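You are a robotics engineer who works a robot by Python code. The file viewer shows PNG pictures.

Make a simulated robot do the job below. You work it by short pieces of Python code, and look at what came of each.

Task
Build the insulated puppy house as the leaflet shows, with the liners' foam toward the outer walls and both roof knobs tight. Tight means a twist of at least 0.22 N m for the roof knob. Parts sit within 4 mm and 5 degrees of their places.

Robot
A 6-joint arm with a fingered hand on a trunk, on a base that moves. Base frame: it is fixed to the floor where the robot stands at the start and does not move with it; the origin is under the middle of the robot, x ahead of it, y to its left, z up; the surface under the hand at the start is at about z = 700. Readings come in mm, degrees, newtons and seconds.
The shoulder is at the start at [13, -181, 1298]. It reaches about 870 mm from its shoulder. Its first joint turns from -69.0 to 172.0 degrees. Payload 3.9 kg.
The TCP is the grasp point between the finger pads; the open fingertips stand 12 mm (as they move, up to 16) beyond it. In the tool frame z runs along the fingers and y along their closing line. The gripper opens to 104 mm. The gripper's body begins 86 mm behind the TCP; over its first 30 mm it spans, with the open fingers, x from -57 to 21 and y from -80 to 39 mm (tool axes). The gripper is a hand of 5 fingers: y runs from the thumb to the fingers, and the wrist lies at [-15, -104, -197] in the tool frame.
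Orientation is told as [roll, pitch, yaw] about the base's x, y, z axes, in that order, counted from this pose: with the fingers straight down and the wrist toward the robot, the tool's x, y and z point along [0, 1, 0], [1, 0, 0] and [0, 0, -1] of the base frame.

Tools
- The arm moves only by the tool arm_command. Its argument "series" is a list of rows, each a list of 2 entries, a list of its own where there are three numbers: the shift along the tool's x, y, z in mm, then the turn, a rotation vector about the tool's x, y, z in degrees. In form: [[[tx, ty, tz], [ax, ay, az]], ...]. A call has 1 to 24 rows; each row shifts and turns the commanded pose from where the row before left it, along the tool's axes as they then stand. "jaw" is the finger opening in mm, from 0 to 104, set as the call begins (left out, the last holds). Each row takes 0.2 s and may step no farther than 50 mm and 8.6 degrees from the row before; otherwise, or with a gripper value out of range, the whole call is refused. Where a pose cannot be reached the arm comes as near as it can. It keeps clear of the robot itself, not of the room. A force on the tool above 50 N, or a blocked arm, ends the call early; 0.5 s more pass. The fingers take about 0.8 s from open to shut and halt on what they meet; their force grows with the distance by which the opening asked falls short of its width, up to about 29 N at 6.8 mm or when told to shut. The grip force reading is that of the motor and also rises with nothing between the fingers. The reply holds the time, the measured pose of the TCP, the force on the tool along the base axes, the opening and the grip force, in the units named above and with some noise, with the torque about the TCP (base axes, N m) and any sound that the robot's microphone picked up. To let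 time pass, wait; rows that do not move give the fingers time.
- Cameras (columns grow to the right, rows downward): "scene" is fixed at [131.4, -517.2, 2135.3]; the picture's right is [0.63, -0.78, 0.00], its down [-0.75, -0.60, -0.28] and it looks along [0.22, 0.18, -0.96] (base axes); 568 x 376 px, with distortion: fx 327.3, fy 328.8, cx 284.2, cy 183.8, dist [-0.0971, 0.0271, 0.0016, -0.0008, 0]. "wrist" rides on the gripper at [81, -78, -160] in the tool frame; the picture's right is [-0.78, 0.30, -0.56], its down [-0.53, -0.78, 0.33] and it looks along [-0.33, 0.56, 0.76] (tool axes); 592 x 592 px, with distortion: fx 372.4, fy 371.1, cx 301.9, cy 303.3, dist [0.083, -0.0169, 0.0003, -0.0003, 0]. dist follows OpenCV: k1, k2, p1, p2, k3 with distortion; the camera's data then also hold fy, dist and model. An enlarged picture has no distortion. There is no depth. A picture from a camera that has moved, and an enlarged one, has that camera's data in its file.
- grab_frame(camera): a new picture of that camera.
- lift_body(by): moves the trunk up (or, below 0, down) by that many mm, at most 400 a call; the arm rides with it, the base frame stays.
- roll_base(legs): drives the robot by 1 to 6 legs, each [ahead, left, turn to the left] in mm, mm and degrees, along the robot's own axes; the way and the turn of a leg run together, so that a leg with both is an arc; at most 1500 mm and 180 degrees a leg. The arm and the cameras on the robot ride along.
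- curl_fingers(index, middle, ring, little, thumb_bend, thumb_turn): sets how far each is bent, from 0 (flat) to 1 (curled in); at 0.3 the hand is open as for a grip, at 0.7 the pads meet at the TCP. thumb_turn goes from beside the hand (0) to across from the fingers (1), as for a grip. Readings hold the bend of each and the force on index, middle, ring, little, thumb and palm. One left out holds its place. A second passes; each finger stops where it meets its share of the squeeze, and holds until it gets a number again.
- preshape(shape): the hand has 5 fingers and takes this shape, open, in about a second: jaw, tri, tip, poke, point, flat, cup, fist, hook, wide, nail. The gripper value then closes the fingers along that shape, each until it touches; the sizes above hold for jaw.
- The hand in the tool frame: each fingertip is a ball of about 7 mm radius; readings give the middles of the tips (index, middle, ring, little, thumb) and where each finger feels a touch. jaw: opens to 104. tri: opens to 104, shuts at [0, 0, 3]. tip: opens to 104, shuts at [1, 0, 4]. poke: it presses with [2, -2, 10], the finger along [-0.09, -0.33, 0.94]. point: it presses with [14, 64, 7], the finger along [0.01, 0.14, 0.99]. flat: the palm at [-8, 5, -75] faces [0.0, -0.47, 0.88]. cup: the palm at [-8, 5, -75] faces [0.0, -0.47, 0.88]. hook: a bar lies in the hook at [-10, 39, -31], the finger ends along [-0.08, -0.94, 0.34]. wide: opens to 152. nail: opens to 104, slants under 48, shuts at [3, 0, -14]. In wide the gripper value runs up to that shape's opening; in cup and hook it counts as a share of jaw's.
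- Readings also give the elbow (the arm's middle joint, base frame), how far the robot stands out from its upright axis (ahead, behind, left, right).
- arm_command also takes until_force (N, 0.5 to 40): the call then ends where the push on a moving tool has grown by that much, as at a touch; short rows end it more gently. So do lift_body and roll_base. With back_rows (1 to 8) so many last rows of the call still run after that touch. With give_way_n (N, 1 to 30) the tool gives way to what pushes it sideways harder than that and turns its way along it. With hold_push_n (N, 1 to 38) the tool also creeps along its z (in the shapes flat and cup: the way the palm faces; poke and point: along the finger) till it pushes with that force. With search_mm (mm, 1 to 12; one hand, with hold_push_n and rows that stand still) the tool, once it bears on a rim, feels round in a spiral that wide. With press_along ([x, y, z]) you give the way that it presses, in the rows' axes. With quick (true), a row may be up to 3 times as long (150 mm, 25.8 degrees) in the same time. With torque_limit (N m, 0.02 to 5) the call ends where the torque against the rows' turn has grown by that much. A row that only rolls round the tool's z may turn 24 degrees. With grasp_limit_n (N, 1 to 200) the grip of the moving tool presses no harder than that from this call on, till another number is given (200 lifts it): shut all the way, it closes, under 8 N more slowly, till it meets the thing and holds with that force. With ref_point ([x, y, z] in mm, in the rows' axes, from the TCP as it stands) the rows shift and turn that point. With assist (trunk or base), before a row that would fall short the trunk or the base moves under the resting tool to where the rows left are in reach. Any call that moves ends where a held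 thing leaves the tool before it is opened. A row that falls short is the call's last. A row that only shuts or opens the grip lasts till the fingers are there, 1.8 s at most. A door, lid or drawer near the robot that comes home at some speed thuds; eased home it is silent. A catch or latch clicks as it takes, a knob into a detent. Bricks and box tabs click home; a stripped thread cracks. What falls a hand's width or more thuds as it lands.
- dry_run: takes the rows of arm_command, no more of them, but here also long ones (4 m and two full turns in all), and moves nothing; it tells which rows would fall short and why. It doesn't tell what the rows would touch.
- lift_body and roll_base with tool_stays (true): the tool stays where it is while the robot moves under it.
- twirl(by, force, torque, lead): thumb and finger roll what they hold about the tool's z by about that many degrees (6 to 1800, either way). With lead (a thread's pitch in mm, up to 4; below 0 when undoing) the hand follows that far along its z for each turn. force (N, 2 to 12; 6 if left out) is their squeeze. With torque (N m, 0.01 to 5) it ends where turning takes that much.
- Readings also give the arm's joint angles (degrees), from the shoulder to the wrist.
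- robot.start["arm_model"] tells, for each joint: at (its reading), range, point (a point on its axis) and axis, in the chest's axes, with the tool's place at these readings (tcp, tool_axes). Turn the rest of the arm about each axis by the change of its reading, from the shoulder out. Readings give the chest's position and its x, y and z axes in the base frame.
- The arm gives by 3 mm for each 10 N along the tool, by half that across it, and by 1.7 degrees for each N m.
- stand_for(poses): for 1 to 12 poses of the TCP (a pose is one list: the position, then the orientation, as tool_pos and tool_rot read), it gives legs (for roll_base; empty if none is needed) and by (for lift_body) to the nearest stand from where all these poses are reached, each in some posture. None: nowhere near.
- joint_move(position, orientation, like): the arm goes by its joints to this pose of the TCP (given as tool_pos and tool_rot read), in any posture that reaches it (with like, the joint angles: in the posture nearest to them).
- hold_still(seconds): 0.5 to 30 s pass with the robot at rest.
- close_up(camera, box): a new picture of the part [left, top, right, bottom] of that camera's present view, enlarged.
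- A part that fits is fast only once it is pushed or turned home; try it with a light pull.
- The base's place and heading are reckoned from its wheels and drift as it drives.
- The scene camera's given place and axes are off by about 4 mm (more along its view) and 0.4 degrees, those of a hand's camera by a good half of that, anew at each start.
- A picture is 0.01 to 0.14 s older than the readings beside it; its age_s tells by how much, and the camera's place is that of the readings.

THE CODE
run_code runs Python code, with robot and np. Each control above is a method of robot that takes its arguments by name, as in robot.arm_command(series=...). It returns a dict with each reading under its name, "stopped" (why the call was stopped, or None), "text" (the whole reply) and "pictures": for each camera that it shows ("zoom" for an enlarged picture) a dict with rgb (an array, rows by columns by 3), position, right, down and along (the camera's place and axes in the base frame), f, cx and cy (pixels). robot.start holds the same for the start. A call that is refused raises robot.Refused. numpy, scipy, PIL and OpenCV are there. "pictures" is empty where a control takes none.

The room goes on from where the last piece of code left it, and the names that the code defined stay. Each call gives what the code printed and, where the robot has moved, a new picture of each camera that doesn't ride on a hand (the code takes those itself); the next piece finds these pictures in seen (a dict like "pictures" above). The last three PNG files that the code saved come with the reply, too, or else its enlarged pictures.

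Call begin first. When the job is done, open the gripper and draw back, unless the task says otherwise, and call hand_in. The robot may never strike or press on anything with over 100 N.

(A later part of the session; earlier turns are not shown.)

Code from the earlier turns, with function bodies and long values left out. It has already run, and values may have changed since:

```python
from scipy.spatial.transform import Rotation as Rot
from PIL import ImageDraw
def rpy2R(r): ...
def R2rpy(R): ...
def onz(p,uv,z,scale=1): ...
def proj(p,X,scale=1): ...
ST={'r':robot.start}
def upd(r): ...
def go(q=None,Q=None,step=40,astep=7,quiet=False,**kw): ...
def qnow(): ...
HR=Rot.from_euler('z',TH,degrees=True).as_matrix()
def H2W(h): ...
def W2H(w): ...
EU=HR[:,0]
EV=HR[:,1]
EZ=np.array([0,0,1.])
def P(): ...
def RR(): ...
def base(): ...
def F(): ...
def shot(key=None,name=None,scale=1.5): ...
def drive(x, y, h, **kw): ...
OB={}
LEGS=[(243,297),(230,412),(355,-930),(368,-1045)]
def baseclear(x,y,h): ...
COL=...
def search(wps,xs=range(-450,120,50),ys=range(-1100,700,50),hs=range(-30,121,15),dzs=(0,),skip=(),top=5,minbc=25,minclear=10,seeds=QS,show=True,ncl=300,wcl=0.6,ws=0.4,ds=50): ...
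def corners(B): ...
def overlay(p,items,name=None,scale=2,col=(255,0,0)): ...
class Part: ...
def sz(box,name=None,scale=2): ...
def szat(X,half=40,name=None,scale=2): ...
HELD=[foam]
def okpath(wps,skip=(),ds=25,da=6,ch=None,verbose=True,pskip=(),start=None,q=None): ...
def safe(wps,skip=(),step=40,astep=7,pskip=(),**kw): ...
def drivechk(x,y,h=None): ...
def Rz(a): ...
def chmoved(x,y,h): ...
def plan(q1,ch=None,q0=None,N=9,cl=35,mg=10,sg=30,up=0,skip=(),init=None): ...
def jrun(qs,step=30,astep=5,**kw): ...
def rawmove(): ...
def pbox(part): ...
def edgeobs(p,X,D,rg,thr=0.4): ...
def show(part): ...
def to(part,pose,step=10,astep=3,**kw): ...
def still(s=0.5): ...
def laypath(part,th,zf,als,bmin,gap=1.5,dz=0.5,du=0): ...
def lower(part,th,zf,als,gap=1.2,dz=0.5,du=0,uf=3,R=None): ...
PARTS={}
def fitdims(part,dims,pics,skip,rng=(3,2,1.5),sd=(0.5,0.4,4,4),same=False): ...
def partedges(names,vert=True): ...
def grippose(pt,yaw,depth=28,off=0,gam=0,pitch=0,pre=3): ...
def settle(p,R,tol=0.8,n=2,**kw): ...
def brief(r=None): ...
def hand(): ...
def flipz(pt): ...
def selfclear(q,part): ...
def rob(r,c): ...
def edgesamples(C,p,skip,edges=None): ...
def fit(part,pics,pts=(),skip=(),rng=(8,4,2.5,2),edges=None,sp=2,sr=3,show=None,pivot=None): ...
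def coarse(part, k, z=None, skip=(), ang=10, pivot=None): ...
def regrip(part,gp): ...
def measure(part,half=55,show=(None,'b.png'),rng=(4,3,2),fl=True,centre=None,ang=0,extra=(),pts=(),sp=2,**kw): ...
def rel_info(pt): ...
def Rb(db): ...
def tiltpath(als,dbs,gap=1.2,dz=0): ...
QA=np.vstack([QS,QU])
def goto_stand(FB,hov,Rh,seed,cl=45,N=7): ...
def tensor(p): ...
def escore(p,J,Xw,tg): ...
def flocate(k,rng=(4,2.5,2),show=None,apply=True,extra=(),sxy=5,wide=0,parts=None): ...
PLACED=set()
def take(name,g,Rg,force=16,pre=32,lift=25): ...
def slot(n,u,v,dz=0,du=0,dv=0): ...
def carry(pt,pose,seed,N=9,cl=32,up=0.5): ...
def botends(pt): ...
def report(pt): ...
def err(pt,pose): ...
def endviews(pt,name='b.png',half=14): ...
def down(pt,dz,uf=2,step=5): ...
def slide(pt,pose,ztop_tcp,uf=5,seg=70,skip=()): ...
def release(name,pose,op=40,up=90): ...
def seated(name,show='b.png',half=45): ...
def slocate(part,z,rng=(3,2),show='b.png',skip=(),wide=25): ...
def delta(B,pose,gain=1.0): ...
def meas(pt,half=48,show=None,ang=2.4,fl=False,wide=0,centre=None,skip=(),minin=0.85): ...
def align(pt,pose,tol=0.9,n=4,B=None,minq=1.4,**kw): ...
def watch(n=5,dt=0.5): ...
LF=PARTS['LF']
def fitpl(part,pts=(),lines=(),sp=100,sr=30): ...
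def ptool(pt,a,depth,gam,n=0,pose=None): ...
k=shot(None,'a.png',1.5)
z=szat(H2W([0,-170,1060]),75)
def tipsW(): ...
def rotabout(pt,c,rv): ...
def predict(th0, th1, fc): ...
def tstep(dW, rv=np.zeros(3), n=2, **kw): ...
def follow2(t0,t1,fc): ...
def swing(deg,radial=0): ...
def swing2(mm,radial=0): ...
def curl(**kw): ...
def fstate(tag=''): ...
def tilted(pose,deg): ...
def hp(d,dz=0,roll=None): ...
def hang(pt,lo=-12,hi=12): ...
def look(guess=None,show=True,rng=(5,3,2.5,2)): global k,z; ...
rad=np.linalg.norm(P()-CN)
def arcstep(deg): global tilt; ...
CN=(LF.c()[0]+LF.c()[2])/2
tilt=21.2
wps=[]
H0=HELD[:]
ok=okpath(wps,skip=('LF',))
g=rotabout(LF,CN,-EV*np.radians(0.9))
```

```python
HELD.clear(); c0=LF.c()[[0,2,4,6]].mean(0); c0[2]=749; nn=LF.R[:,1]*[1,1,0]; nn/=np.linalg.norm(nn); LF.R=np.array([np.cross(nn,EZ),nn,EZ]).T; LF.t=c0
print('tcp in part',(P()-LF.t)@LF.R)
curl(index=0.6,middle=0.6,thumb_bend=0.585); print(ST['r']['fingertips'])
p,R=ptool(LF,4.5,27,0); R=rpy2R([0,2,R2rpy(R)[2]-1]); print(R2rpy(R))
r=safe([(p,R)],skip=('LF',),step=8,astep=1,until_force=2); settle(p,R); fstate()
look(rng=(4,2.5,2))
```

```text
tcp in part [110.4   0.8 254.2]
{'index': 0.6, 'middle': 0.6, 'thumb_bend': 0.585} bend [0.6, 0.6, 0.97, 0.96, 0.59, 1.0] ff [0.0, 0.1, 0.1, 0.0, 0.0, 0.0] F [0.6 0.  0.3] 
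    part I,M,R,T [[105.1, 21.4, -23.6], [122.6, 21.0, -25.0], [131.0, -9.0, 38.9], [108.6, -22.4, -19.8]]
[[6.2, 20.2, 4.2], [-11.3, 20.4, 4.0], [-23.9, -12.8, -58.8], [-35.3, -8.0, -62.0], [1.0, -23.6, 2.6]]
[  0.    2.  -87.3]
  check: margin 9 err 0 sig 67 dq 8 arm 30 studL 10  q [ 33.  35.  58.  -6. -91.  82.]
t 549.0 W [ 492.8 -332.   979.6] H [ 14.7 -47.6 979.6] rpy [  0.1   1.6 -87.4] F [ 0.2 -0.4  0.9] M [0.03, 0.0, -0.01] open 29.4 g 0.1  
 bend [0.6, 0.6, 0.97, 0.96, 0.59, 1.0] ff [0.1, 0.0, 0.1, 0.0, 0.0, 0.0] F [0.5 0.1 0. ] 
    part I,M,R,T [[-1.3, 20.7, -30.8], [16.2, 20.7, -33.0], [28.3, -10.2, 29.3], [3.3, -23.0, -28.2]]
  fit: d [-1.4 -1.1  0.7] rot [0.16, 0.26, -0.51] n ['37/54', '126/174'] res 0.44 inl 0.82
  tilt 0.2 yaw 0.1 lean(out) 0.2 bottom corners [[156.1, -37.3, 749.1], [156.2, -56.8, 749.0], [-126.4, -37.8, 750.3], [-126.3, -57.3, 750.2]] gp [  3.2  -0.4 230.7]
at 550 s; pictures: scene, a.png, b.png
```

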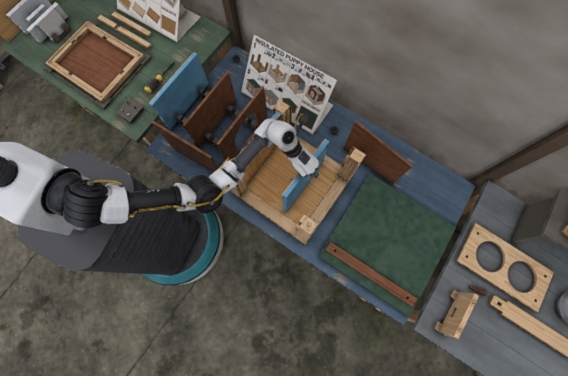

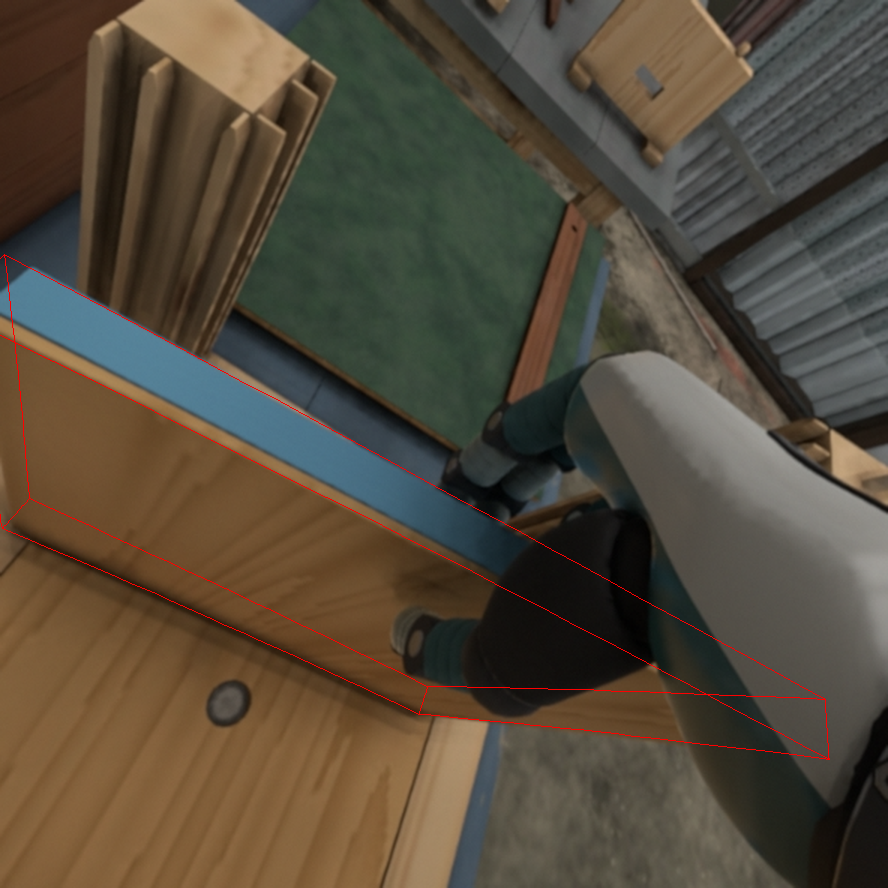

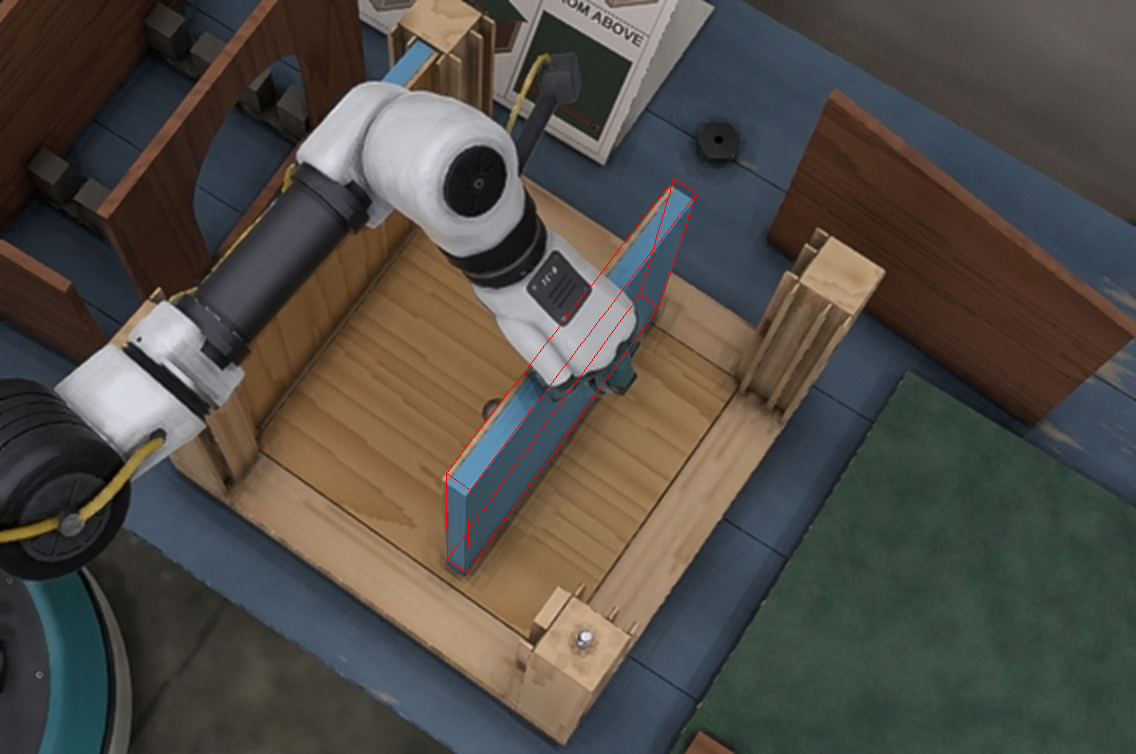

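```python
A=Part(LF.loc,LF.R,LF.t-EU*4+EV*1); fit(A,[k,z],pts=[(k,(30,267),1.5,3)],rng=(2.5,2),sp=3,sr=0.5,skip=('LF',),pivot=A.c().mean(0)); LF.R,LF.t=A.R,A.t; print(W2H(LF.c()).round(1), (P()-LF.t)@LF.R)
g_=(P()-LF.t)@LF.R; go(P()+LF.R[:,0]*(2.0-g_[0])-LF.R[:,1]*g_[1],None,step=3)
upd(robot.arm_command(series=[[[0,0,0],[0,0,0]]],grasp_limit_n=21))
curl(index=0.76,middle=0.76,thumb_bend=0.76); still(1); hand()
LF.attach(); HELD[:]=[LF]
r=safe([(P()+EZ*20,None)],step=5,until_force=8,pskip=('deck','sillB','sillF')); hand()
B=meas(LF,show=('a.png','b.png'),skip=('LF',))
```

```text
fit: d [-1.  -1.6  0.8] rot [-0.16, -0.09, -0.11] n ['62/64', '136/171'] res 0.29 inl 0.90
[[ 151.3  -38.5  750. ]
 [ 151.9  -38.5  987.5]
 [ 151.3  -58.   750. ]
 [ 151.9  -58.   987.5]
 [-131.2  -38.4  750.8]
 [-130.4  -38.5 1028.1]
 [-131.2  -57.9  750.8]
 [-130.4  -58.  1028.1]] [ -2.   -0.6 230. ]
t 551.2 W [ 485.2 -333.6  980.2] H [  7.1 -48.8 980.2] rpy [  0.    2.  -87.1] F [-0.  -0.4  0. ] M [0.01, 0.02, -0.02] open 29.4 g 0.0  
{'index': 0.76, 'middle': 0.76, 'thumb_bend': 0.76} bend [0.65, 0.65, 0.97, 0.96, 0.67, 1.0] ff [8.1, 7.3, 0.0, 0.1, 15.3, 0.1] F [-0.6  0.3 -0.3] 
    part I,M,R,T [[-3.2, 13.8, -31.0], [15.5, 15.1, -34.0], [27.7, -10.6, 27.4], [3.7, -15.0, -31.4]]
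  open 15.5 g 15.3 ff [8.0, 7.5, 0.1, 0.1, 15.6, 0.1] touch [[7.6, 10.2, 3.8], [-11.9, 10.4, 3.8], None, None, [-0.1, -9.6, 3.7]]
  check: margin 20 err 0 sig 89 dq 3 arm 33 studL 10 part 50 table q [ 32.  37.  62.  -4. -95.  81.]
t 554.8 W [ 486.6 -333.  1000. ] H [   8.4  -48.2 1000. ] rpy [  0.    2.1 -87.1] F [ 0.3 -0.2 -1.9] M [0.02, 0.03, 0.01] open 15.1 g 15.2  
  open 15.1 g 15.2 ff [8.2, 7.1, 0.0, 0.0, 15.4, 0.0] touch [[7.2, 9.5, 4.9], [-10.6, 8.4, 2.0], None, None, [0.6, -10.1, 4.2]]
  q [0.98, 0.78] slip [-2.6  1.8 -2.1] scene-hand [-0.1 -0.2 -0.1] | ends [145.  -63.4 765.7] [-137.2  -52.5  775. ] lean [2.  2.5]
at 555 s; pictures: scene, a.png, b.png
```

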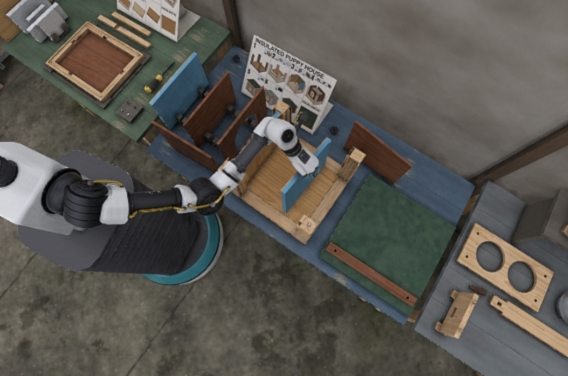

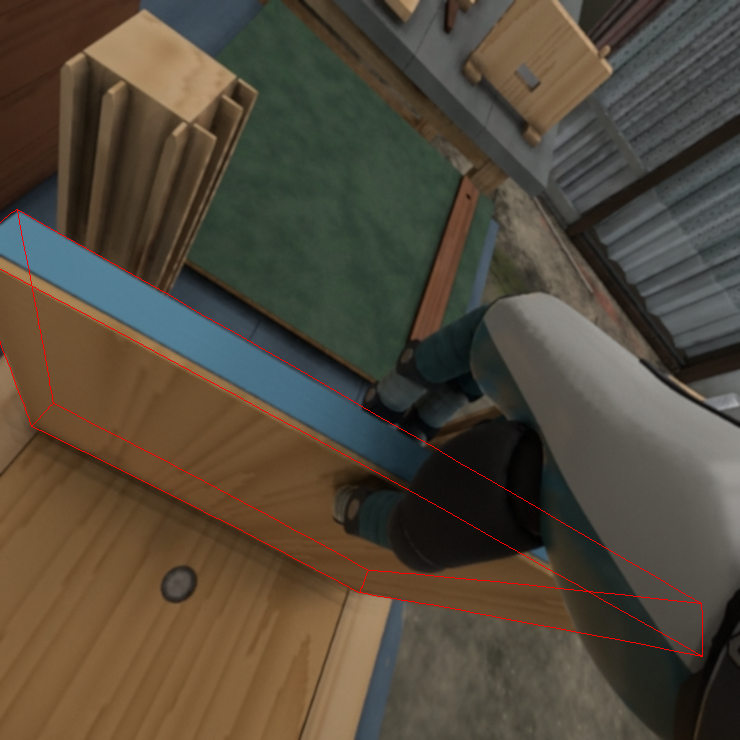

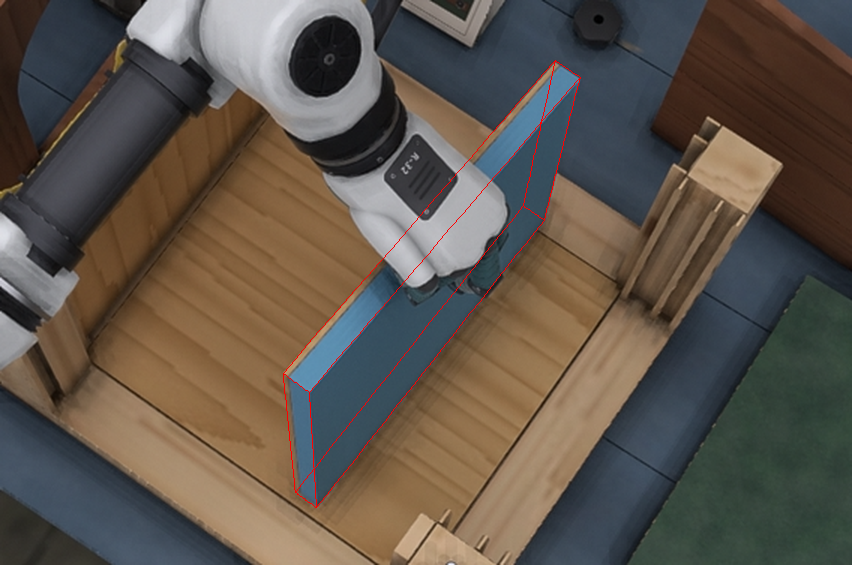

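```python
hv=LF.tool_for(*slot('-v',0,-167.8,292,du=3)); print(R2rpy(hv[1]),W2H(hv[0]))
up=LF.tool_for(*slot('-v',10,-100,200)); up2=LF.tool_for(*slot('-v',3,-125,292))
print(okpath([up,up2,hv],pskip=('deck','sillB','sillF')))
H0=HELD[:];HELD.clear(); print(okpath([up,up2,hv,LF.tool_for(*slot('-v',0,-167.8,0))])); HELD[:]=H0
print(base(),baseclear(*base()))
```

```text
[  2.    4.6 -84.8] [  -0.3 -168.5 1270.7]
  check: margin 8 err 0 sig 43 dq 10 arm 41 studL 10 part 11 postFR q [ 81.  46.  33. -18. -95.  50.]
True
  check: margin 8 err 0 sig 35 dq 10 arm 41 studL 10  q [ 44.  44.  31.   1. -70.  70.]
True
[-97.  164.2  14.8] 45.99007270023628
at 555 s; pictures: none, as the robot has not moved
```

```python
r=safe([up,up2],step=14,astep=1.5,until_force=None,pskip=('deck','sillB','sillF')) if 0 else safe([up,up2],step=14,astep=1.5,pskip=('deck','sillB','sillF'))
B=meas(LF,skip=('LF',))
r=safe([LF.tool_for(*slot('-v',0,-167.8,294,du=4))],step=6,astep=1,until_force=3,pskip=('postFR','ribFR'))
B=meas(LF,show=('a.png','b.png'),skip=('LF',)); hand(); print(qnow())
```

```text
check: margin 8 err 0 sig 67 dq 6 arm 41 studL 10 part 13 postFR q [  70.   46.   50.  -13. -106.   53.]
t 560.5 W [ 479.1 -408.1 1271.6] H [  -3.1 -122.8 1271.6] rpy [  2.1   4.2 -84.9] F [ 0.1  0.6 -2.4] M [-0.02, 0.0, 0.0] open 15.1 g 15.8  
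  q [0.93, 0.9] slip [-0.6 -0.2 -0.2] scene-hand [ 0.8 -0.9  0. ] | ends [ 142.8 -127.7 1041.8] [-139.7 -125.1 1041.6] lean [-0.   0.8]
  check: margin 7 err 0 sig 41 dq 13 arm 175 studL 8 part 21 studR q [ 82.  46.  32. -19. -95.  50.]
t 564.1 W [ 485.7 -455.8 1272. ] H [   0.8 -170.8 1272. ] rpy [  1.8   5.3 -84.5] F [ 0.   0.4 -2.2] M [0.03, 0.02, -0.03] open 15.1 g 15.4  
  q [1.0, 0.89] slip [ 0.1  0.7 -0.3] scene-hand [ 1.4 -0.2  0. ] | ends [ 144.7 -169.  1039.2] [-137.8 -167.6 1042.6] lean [ 0.7 -0.2]
  open 15.1 g 15.1 ff [8.3, 7.1, 0.0, 0.1, 15.4, 0.1] touch [[7.2, 10.5, 4.7], [-10.7, 8.9, 2.0], None, None, [0.1, -10.1, 4.1]]
[ 82.   46.1  32.4 -18.8 -95.5  49.7]
at 565 s; pictures: scene, a.png, b.png
```

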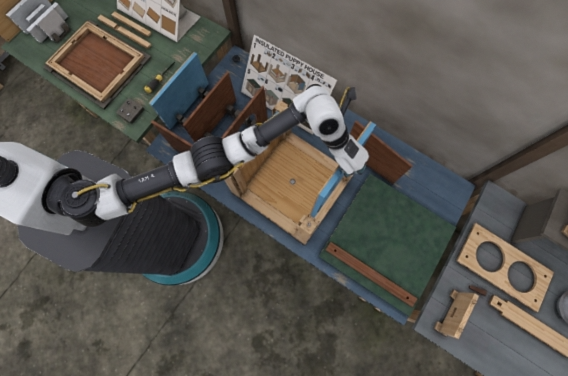

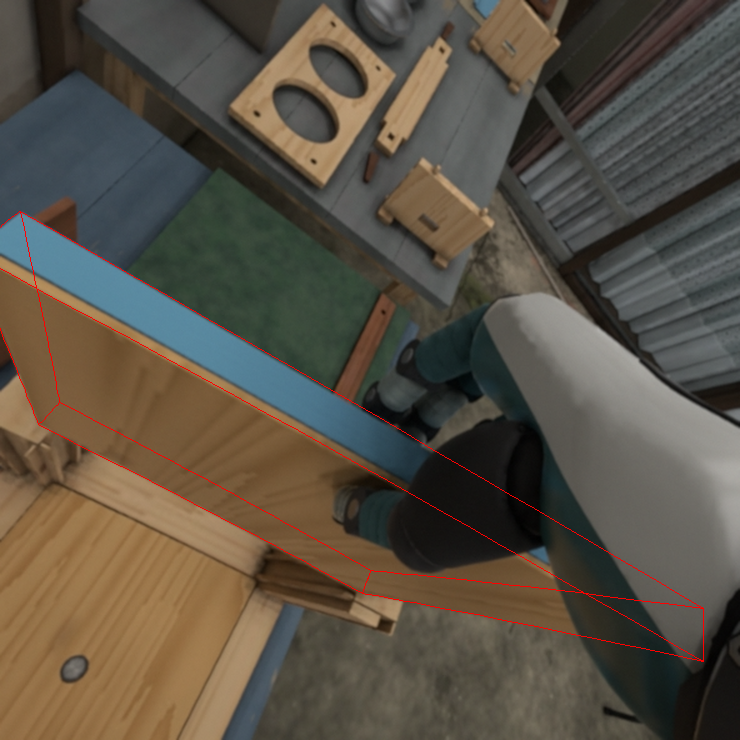

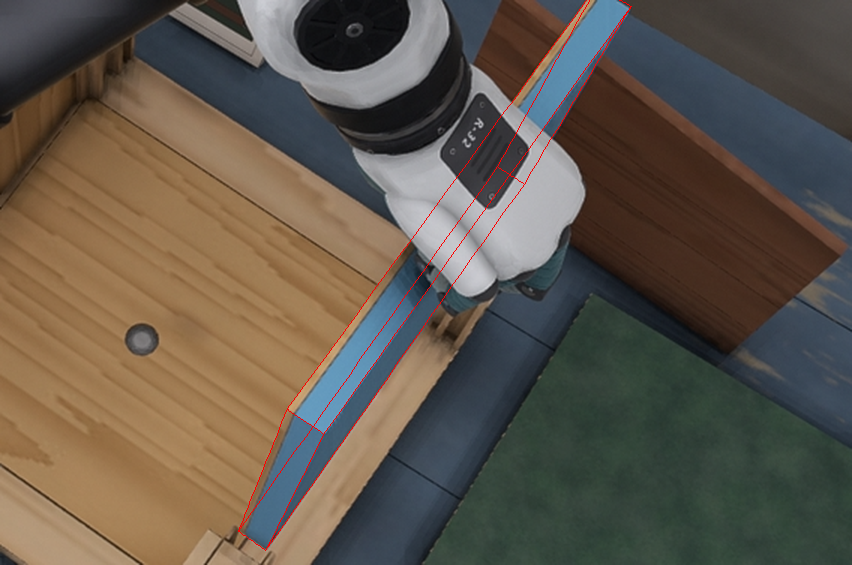

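```python
B=align(LF,slot('-v',0,-167.8,283,du=3),B=B,skip=('LF',))
ok=down(LF,36,uf=2,step=4); print(ok)
B=meas(LF,show=('a.png','b.png'),skip=('LF',)); hand()
```

```text
q [0.99, 0.88] slip [-0.2  0.  -0. ] scene-hand [ 0.7 -0.8  0. ] | ends [ 143.7 -168.3 1033. ] [-138.8 -166.9 1033.3] lean [ 0.1 -0.1]
t 568.2 W [ 482.1 -453.2 1226.2] H [  -2.6 -168.  1226.2] rpy [  2.5   5.2 -84.4] F [-0.7  1.1 -2. ] M [0.01, 0.02, 0.03] open 15.1 g 16.1  
True
  q [0.99, 0.89] slip [-0.1 -0.  -0. ] scene-hand [ 1.2 -0.5  0. ] | ends [ 142.5 -168.3  996.1] [-140.  -166.9  996.8] lean [ 0.1 -0. ]
  open 15.1 g 15.6 ff [8.3, 7.3, 0.0, 0.0, 15.4, 0.0] touch [[7.4, 9.7, 3.1], [-11.3, 8.0, 1.5], None, None, [0.1, -10.0, 4.1]]
at 569 s; pictures: scene, a.png, b.png
```

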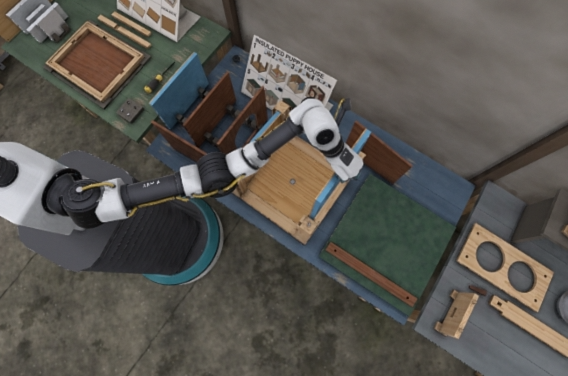

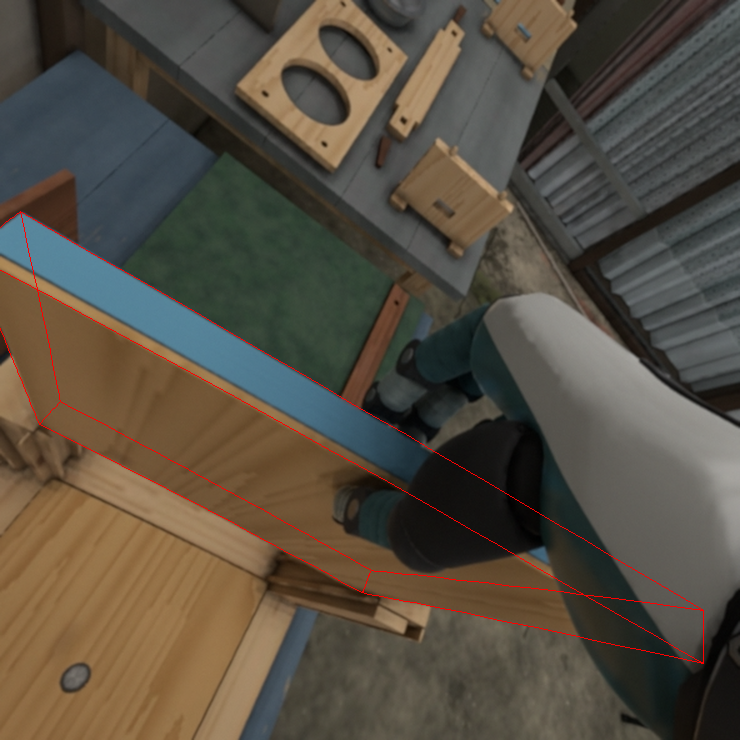

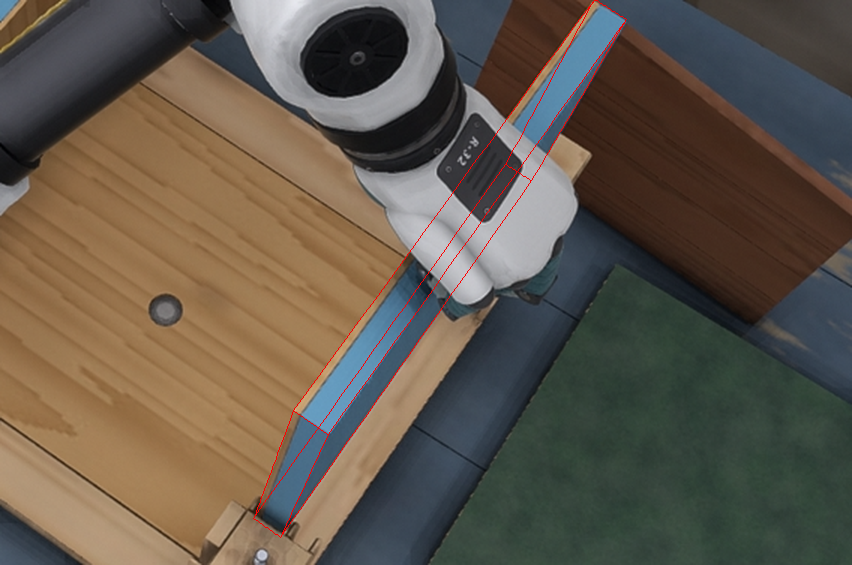

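```python
B=align(LF,slot('-v',0,-167.8,243,du=-0.5),B=B,skip=('LF',))
ok=down(LF,35,uf=2,step=3); print(ok)
B=meas(LF,show=('a.png','b.png'),skip=('LF',)); hand()
```

```text
q [0.94, 0.89] slip [-0.2  0.2  0.1] scene-hand [ 0.6  0.1 -0. ] | ends [ 140.1 -166.   992.4] [-142.4 -167.   993.1] lean [ 0.1 -0.2]
  q [0.94, 0.9] slip [ 0.5  0.2 -0.1] scene-hand [ 0.1 -0.  -0. ] | ends [ 141.4 -167.6  991.1] [-141.1 -168.2  991.3] lean [ 0.  -0.1]
t 573.8 W [ 482.3 -455.7 1187.3] H [  -2.5 -170.5 1187.3] rpy [  2.9   5.1 -83.8] F [-0.8 -0.6 -1.6] M [-0.01, 0.01, 0.0] open 15.1 g 15.7  
True
  q [0.93, 0.93] slip [ 0.1  0.4 -0.1] scene-hand [-0.2 -0.3 -0. ] | ends [ 139.5 -168.4  955.8] [-143.  -168.4  958.4] lean [ 0.5 -0.2]
  open 15.1 g 15.6 ff [8.3, 7.2, 0.1, 0.2, 15.5, 0.0] touch [[7.6, 10.4, 4.3], [-10.9, 9.1, 0.9], None, None, [0.2, -9.7, 3.0]]
at 574 s; pictures: scene, a.png, b.png
```

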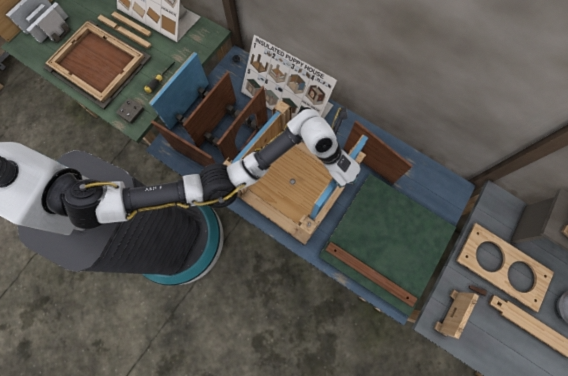

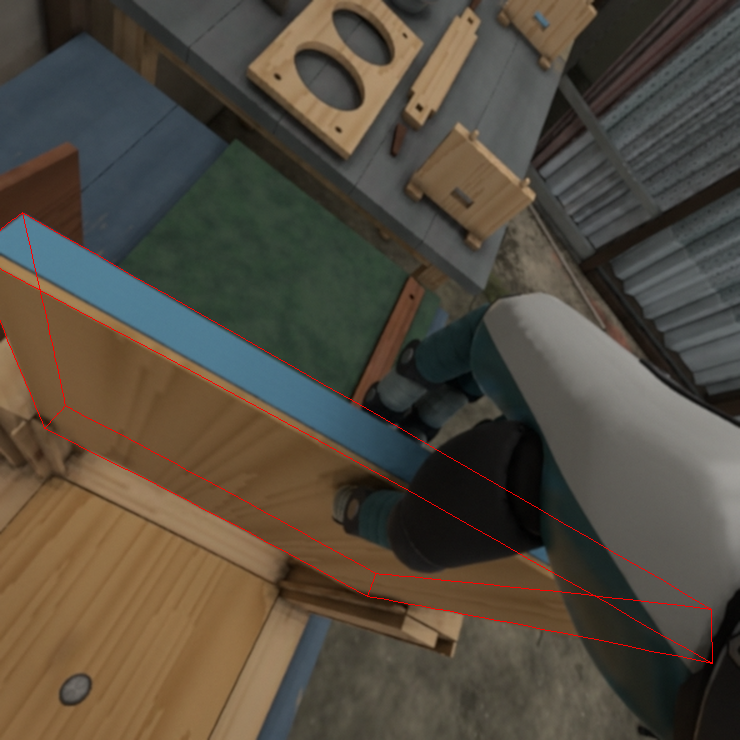

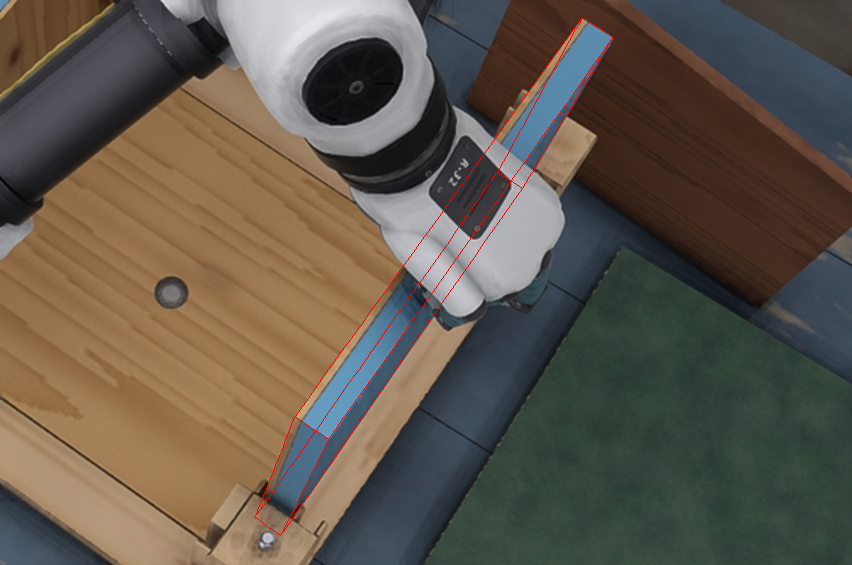

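```python
SL=slot('-v',0,-167.8); print((P()-LF.t)@LF.R)
r=slide(LF,SL,974,uf=5); hand(); print(qnow())
```

```text
[  3.3   1.8 230.2]
  check: margin 20 err 0 sig 54 dq 4 arm 142 studL 6  q [ 47.  51.  50.   6. -90.  64.]
t 578.5 W [ 479.8 -454.1 1117.9] H [  -4.9 -168.8 1117.9] rpy [  2.9   5.1 -83.9] F [ 0.3  0.4 -1.1] M [-0.01, -0.01, -0.02] open 15.1 g 15.4  
  check: margin 24 err 0 sig 53 dq 3 arm 100 ribFR 34  q [ 41.  49.  46.   7. -82.  68.]
t 581.8 W [ 482.3 -456.  1048.3] H [  -2.6 -170.8 1048.3] rpy [  2.9   5.1 -83.9] F [-2.5  0.9 -1.9] M [0.0, 0.02, 0.0] open 15.6 g 16.3  
  check: margin 31 err 0 sig 36 dq 6 arm 64 ribFR 26  q [ 43.  45.  33.   3. -70.  69.]
t 585.5 W [ 482.5 -454.5  979.7] H [  -2.2 -169.3  979.7] rpy [  3.1   5.2 -83.9] F [ 0.   0.3 -0.4] M [0.03, 0.01, -0.02] open 15.9 g 17.0 STOP: stopped in row 15: the force on the tool changed by as much as was asked; the commanded pose now lies on the row's line, as far along as the tool got
  open 15.9 g 17.0 ff [8.5, 7.9, 0.1, 0.1, 17.1, 0.0] touch [[7.0, 9.0, 3.2], [-11.4, 7.4, 1.7], None, None, [-0.7, -11.4, 4.2]]
[ 41.   45.5  36.4   4.  -72.1  69.7]
at 586 s; pictures: scene
```

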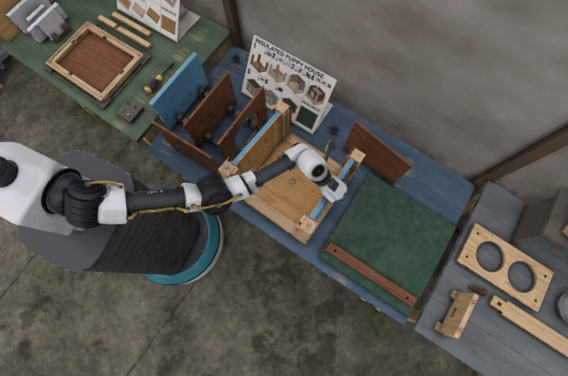

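```python
def cg(**kw):
    r=upd(robot.curl_fingers(**kw)); print('  curl',r['bend'],'ff',r['finger forces'],'open',r['opening'],'F',(F()@HR).round(1),r['stopped'] or ''); return r
def release2(name,pose,b=0.55,up=90):
    pt=PARTS[name]; cg(index=b+0.01,middle=b+0.01,thumb_bend=b); HELD.clear(); pt.R,pt.t=pose; pt.rel=None
    OB.pop(name,None); safe([(P()+EZ*up,None)],step=15); OB[name]=pbox(pt); PLACED.add(name)
release2('LF',SL)
k,z=seated('LF',half=60); overlay(k,[LF.c()],'a.png',1.25)
```

```text
curl [0.56, 0.56, 0.97, 0.96, 0.54, 1.0] ff [0.0, 0.0, 0.0, 0.0, 0.0, 0.1] open 37.9 F [-0.3  0.1  0.2] 
  check: margin 30 err 0 sig 37 dq 5 arm 67 ribFR 26  q [ 43.  50.  47.   6. -85.  66.]
t 588.6 W [ 483.1 -455.1 1068.6] H [  -1.7 -170.  1068.6] rpy [  3.    5.1 -83.9] F [-0.4  0.1  0.2] M [-0.02, 0.0, -0.01] open 37.7 g 0.1  
  flocate: shift [-0.6  0.7] yaw 0.31 dz -0.1 n 110 / 113 res 0.18
  fit: d [ 1.3 -0.  -0.9] rot [-0.01, -0.05, 0.06] n ['41/41', '45/45'] res 0.23 inl 0.91
  top corners [[142.4, -158.0, 985.8], [142.4, -177.5, 985.8], [-140.1, -158.3, 1025.3], [-140.1, -177.8, 1025.3]]
at 589 s; pictures: scene, b.png, a.png
```

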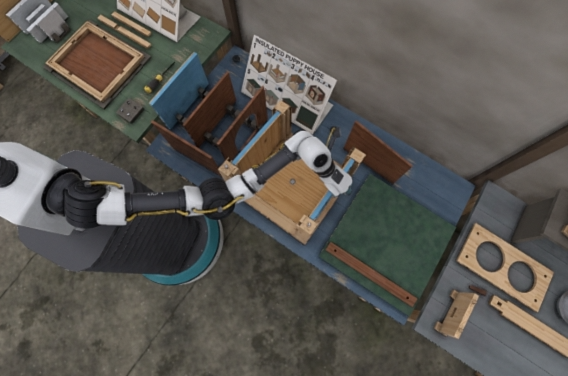

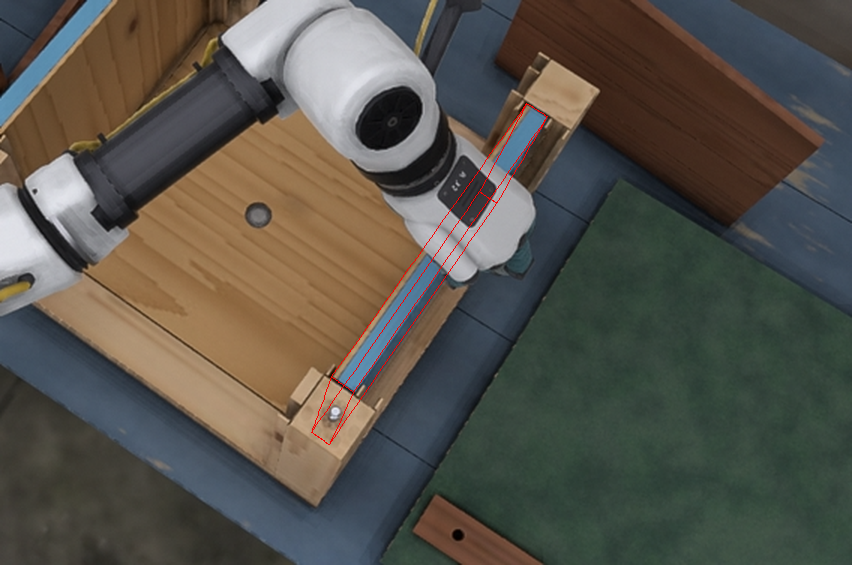

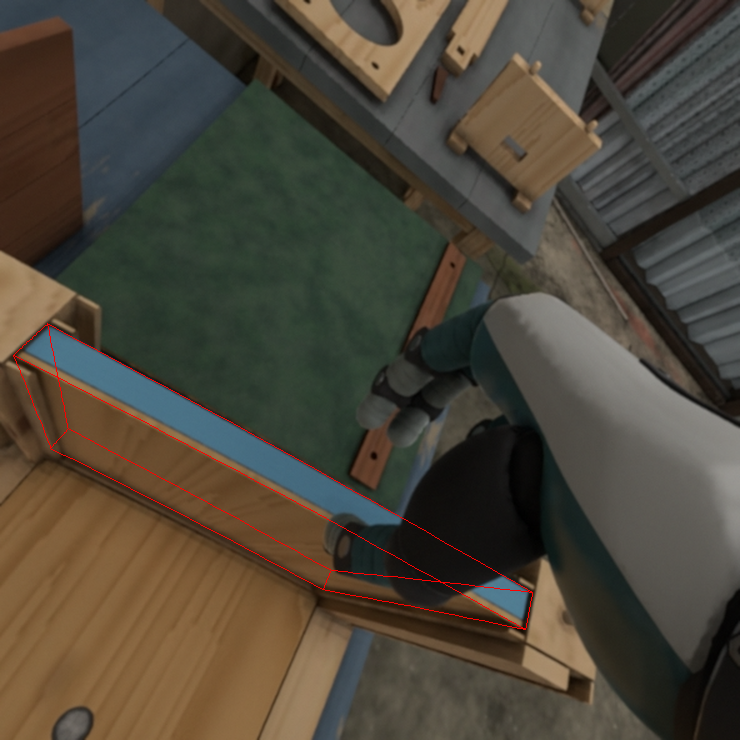

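```python
z=szat(np.array([450,200,850]),70,'a.png',2)
overlay(z,['LB','WB','WD','WF'],'b.png',2)
for nm in ('green','table','grey','wall','leaflet'): print(nm,corners(OB[nm])[1::2].round().tolist())
for nm in ('LB','WB','WD','WF','WR'): print(nm,PARTS[nm].c().round(1)[[0,1,6,7]].tolist(),PARTS[nm].R[:,1])
```

```text
green [[208.0, 376.0, 802.0], [136.0, 1168.0, 802.0], [917.0, 441.0, 802.0], [845.0, 1233.0, 802.0]]
table [[170.0, 366.0, 700.0], [886.0, 430.0, 700.0], [293.0, -1021.0, 700.0], [1009.0, -957.0, 700.0]]
grey [[342.0, -1836.0, 805.0], [258.0, -1044.0, 805.0], [1047.0, -1761.0, 805.0], [963.0, -969.0, 805.0]]
wall [[900.0, 892.0, 2500.0], [1100.0, 908.0, 2500.0], [1070.0, -1108.0, 2500.0], [1270.0, -1092.0, 2500.0]]
leaflet [[705.0, 215.0, 966.0], [875.0, 229.0, 966.0], [741.0, -205.0, 966.0], [911.0, -191.0, 966.0]]
LB [[321.9, 340.8, 715.0], [321.9, 340.8, 945.6], [620.8, 387.9, 715.0], [620.8, 387.9, 945.6]] [-0.1  1.   0. ]
WB [[337.4, 168.2, 715.0], [337.4, 168.2, 943.9], [636.9, 204.1, 715.0], [636.9, 204.1, 943.9]] [-0.1  1.   0. ]
WD [[354.0, -19.0, 715.0], [354.0, -19.0, 993.0], [653.4, 17.5, 715.0], [653.4, 17.5, 993.0]] [-0.1  1.   0. ]
WF [[260.7, 270.0, 700.0], [260.7, 270.0, 980.1], [311.0, -7.6, 700.0], [311.0, -7.6, 937.9]] [1.  0.1 0. ]
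WR [[763.0, -362.7, 700.0], [763.0, -362.7, 975.5], [775.5, -644.4, 700.0], [775.5, -644.4, 935.3]] [1. 0. 0.]
at 589 s; pictures: a.png, b.png
```

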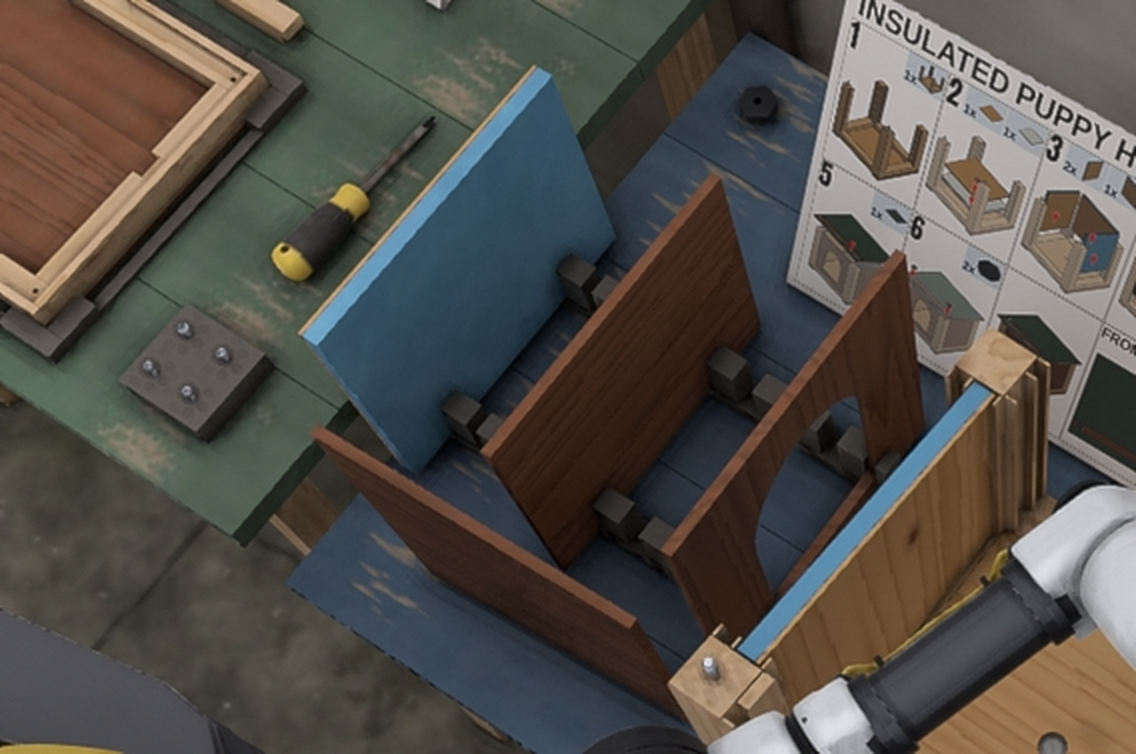

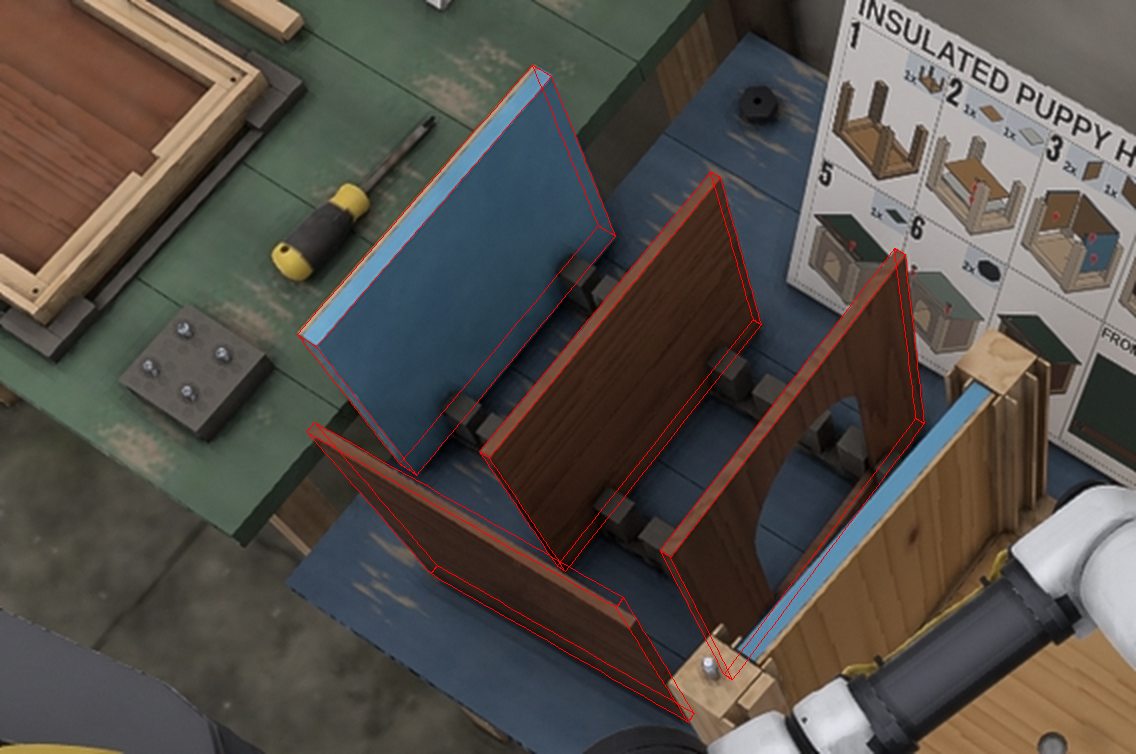

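```python
LB=PARTS['LB']
g,Rg=grippose(LB,-85,depth=27,pre=0); Rg=rpy2R([0,2,R2rpy(Rg)[2]]); print(g,R2rpy(Rg))
res=search([(g+EZ*120,Rg),(g,Rg),(g+EZ*200,Rg)],xs=range(-450,60,50),ys=range(400,1200,50),hs=range(-60,61,15),dzs=(0,),skip=('LB',),seeds=QA,minbc=40,top=6)
gi=H2W([157.7,0,749+204]); Ri=rpy2R([0,4,3.13])
res2=search([(gi+EZ*320,Ri),(gi,Ri)],xs=range(-300,120,40),ys=range(-700,300,50),hs=range(-30,91,15),dzs=(0,),seeds=QA,minbc=36,top=8)
```

```text
[471.4 364.4 918.6] [  0.    2.  -84.9]
17.6 (-50, 950, 0, 0) m17 s53 cl212 WF [ 44.  29.  56. -11. -89.  65.] [ 50.  31.  60. -12. -97.  60.]
15.7 (-100, 950, 15, 0) m17 s39 cl212 WF [ 34.  47.  56.   5. -89.  73.] [ 40.  50.  60.   4. -98.  68.]
14.6 (-100, 850, 0, 0) m14 s55 cl212 WF [ 49.  17.  53. -22. -92.  70.] [  55.   18.   57.  -23. -100.   64.]
13.4 (-150, 850, 15, 0) m13 s43 cl212 WF [ 43.  34.  53. -10. -93.  76.] [  49.   36.   57.  -11. -102.   70.]
11.1 (-50, 750, -15, 0) m11 s92 cl212 WF [ 45. -10.  62. -41. -96.  68.] [  52.  -10.   65.  -41. -104.   62.]
11.1 (-50, 900, 0, 0) m11 s82 cl212 WF [ 40.  25.  65. -13. -95.  67.] [  47.   27.   69.  -14. -104.   62.]
20.9 (-140, -250, 30, 0) m20 s55 cl105 postFR [ 78.  15.  48.  -4. -94.  12.] [ 52.  14.  36.  -2. -58.  19.]
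20.8 (-100, -200, 15, 0) m20 s58 cl110 LF [ 78.   2.  49.  -5. -94.   8.] [ 53.   1.  36.  -6. -57.  13.]
20.8 (-60, -50, 0, 0) m21 s51 cl94 studL [ 79.   0.  48.   2. -94.  -3.] [ 55.   0.  34.   2. -57.  -4.]
20.0 (-180, -250, 45, 0) m20 s55 cl92 postFR [ 75.  35.  50.   3. -95.  12.] [ 45.  32.  40.  11. -58.  22.]
19.9 (-140, -400, 45, 0) m19 s55 cl64 studR [ 77.  18.  47.  -9. -95.  22.] [ 51.  17.  36.  -7. -60.  34.]
19.4 (-100, 0, 15, 0) m20 s48 cl88 studL [ 78.  22.  48.   9. -94.  -5.] [ 52.  21.  36.  16. -57.  -6.]
19.3 (-140, -500, 60, 0) m19 s50 cl44 studR [ 77.  27.  46. -11. -96.  28.] [ 49.  25.  35.  -5. -61.  43.]
19.3 (-180, -100, 45, 0) m19 s52 cl110 LF [ 68.  52.  54.  19. -96.   5.] [ 31.  48.  46.  32. -56.  13.]
at 589 s; pictures: none, as the robot has not moved
```

```python
r=safe([(H2W([0,-150,1200]),rpy2R([0,0,-85]))],step=35)
z=sz([0,0,300,199],'a.png',2)
im=overlay(z,[],None,2); D_=ImageDraw.Draw(im)
for (x,y) in ((-55,925),(-70,550)):
    c=np.array([[x+330*np.cos(a),y+330*np.sin(a),0] for a in np.linspace(0,6.3,40)]); D_.line([tuple(a) for a in proj(z,c,2)],fill=(255,0,0))
im.save('a.png'); print(baseclear(-55,925,4),drivechk(-75,925,4))
```

```text
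check: margin 16 err 0 sig 53 dq 4 arm 77 LF 33  q [ 58.  47.  51.  -9. -99.  58.]
t 590.6 W [ 483.6 -435.1 1202.1] H [  -0.1 -150.  1202.1] rpy [ -0.1  -0.2 -84.9] F [0.  0.4 0.4] M [0.01, 0.03, 0.01] open 37.7 g 0.2  
drive: arm 129 studL 8 part 1000000000  base 4
55.283300590579415 128.90482625789593
at 591 s; pictures: scene, a.png
```

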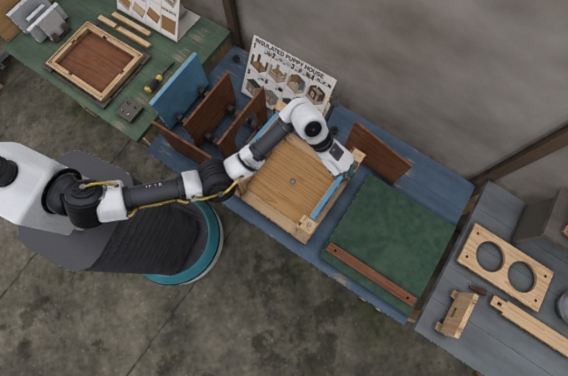

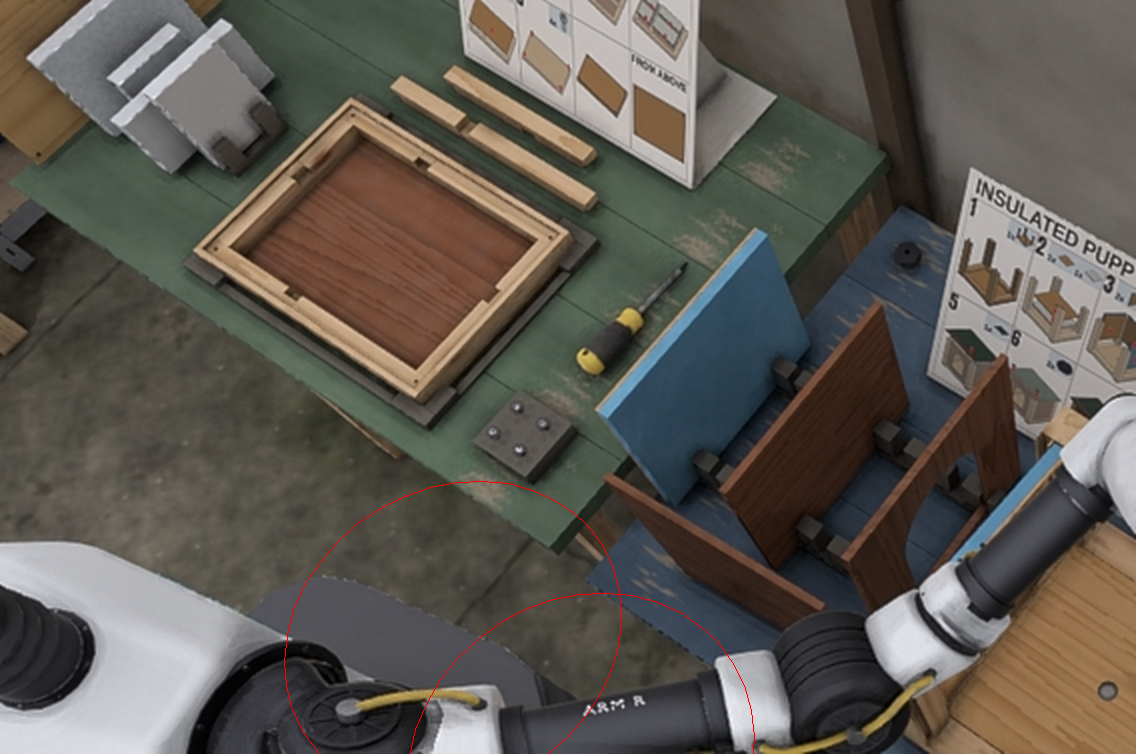

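```python
print(onz(z,(398,457),0,2),onz(z,(385,455),0,2),onz(z,(603,562),0,2),onz(z,(10,185),800,2),onz(z,(558,545),800,2),LEGS)
print(COL.min(0),COL.max(0))
```

```text
[ 136.8 1302.6    0. ] [ 123.  1327.2    0. ] [236.1 802.3   0. ] [  82.7 1363.5  800. ] [179.4 367.9 800. ] [(243, 297), (230, 412), (355, -930), (368, -1045)]
[-280. -172.] [155. 172.]
at 591 s; pictures: none, as the robot has not moved
```

```python
LEGS.append((137,1302))
assert drivechk(-150,200,6)>40; drive(-150,200,6)
assert drivechk(-150,860)>40; drive(-150,860,6)
assert drivechk(-75,920,4)>40; drive(-75,920,4)
still(); k=shot(None,'a.png',1.25); flocate(k,wide=25,show='a.png'); print(base(),P())
```

```text
drive: arm 145 studL 6 part 1000000000  base 50
t 592.8 W [ 333.1 -479.4 1201.9] H [-152.8 -186.  1201.9] rpy [ -0.1  -0.2 -93.7] F [ 0.1 -0.5  0.6] M [0.03, 0.02, -0.01] open 37.7 g 0.0  
base [-150.9  196.9    5.7] stands out [498.0, 296.0, 286.0, 783.0]
drive: arm 181 studR 32 part 1000000000  base 62
t 597.0 W [ 336.   182.9 1201.5] H [-113.7  475.2 1201.5] rpy [ -0.1  -0.2 -93.4] F [ 0.2  0.5 -0.1] M [0.03, 0.0, 0.0] open 37.7 g 0.1  
base [-154.4  855.8    6.4] stands out [499.0, 297.0, 284.0, 783.0]
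drive: arm 260 WF 33 part 1000000000  base 76
t 599.4 W [ 388.6  226.9 1200.7] H [ -58.8  516.2 1200.7] rpy [ -0.1  -0.2 -95.8] F [ 0.1 -0.6  0.4] M [0.02, 0.02, -0.01] open 37.7 g 0.2  
base [-76.3 919.4   4.1] stands out [498.0, 314.0, 285.0, 783.0]
  wide [147.  -7.   6.   0.  48.]
  flocate: shift [-5.4  5.8] yaw -0.17 dz -0.5 n 352 / 406 res 0.41
[-79.7 926.9   3.9] [ 383.2  232.8 1200.4]
at 600 s; pictures: scene, a.png
```

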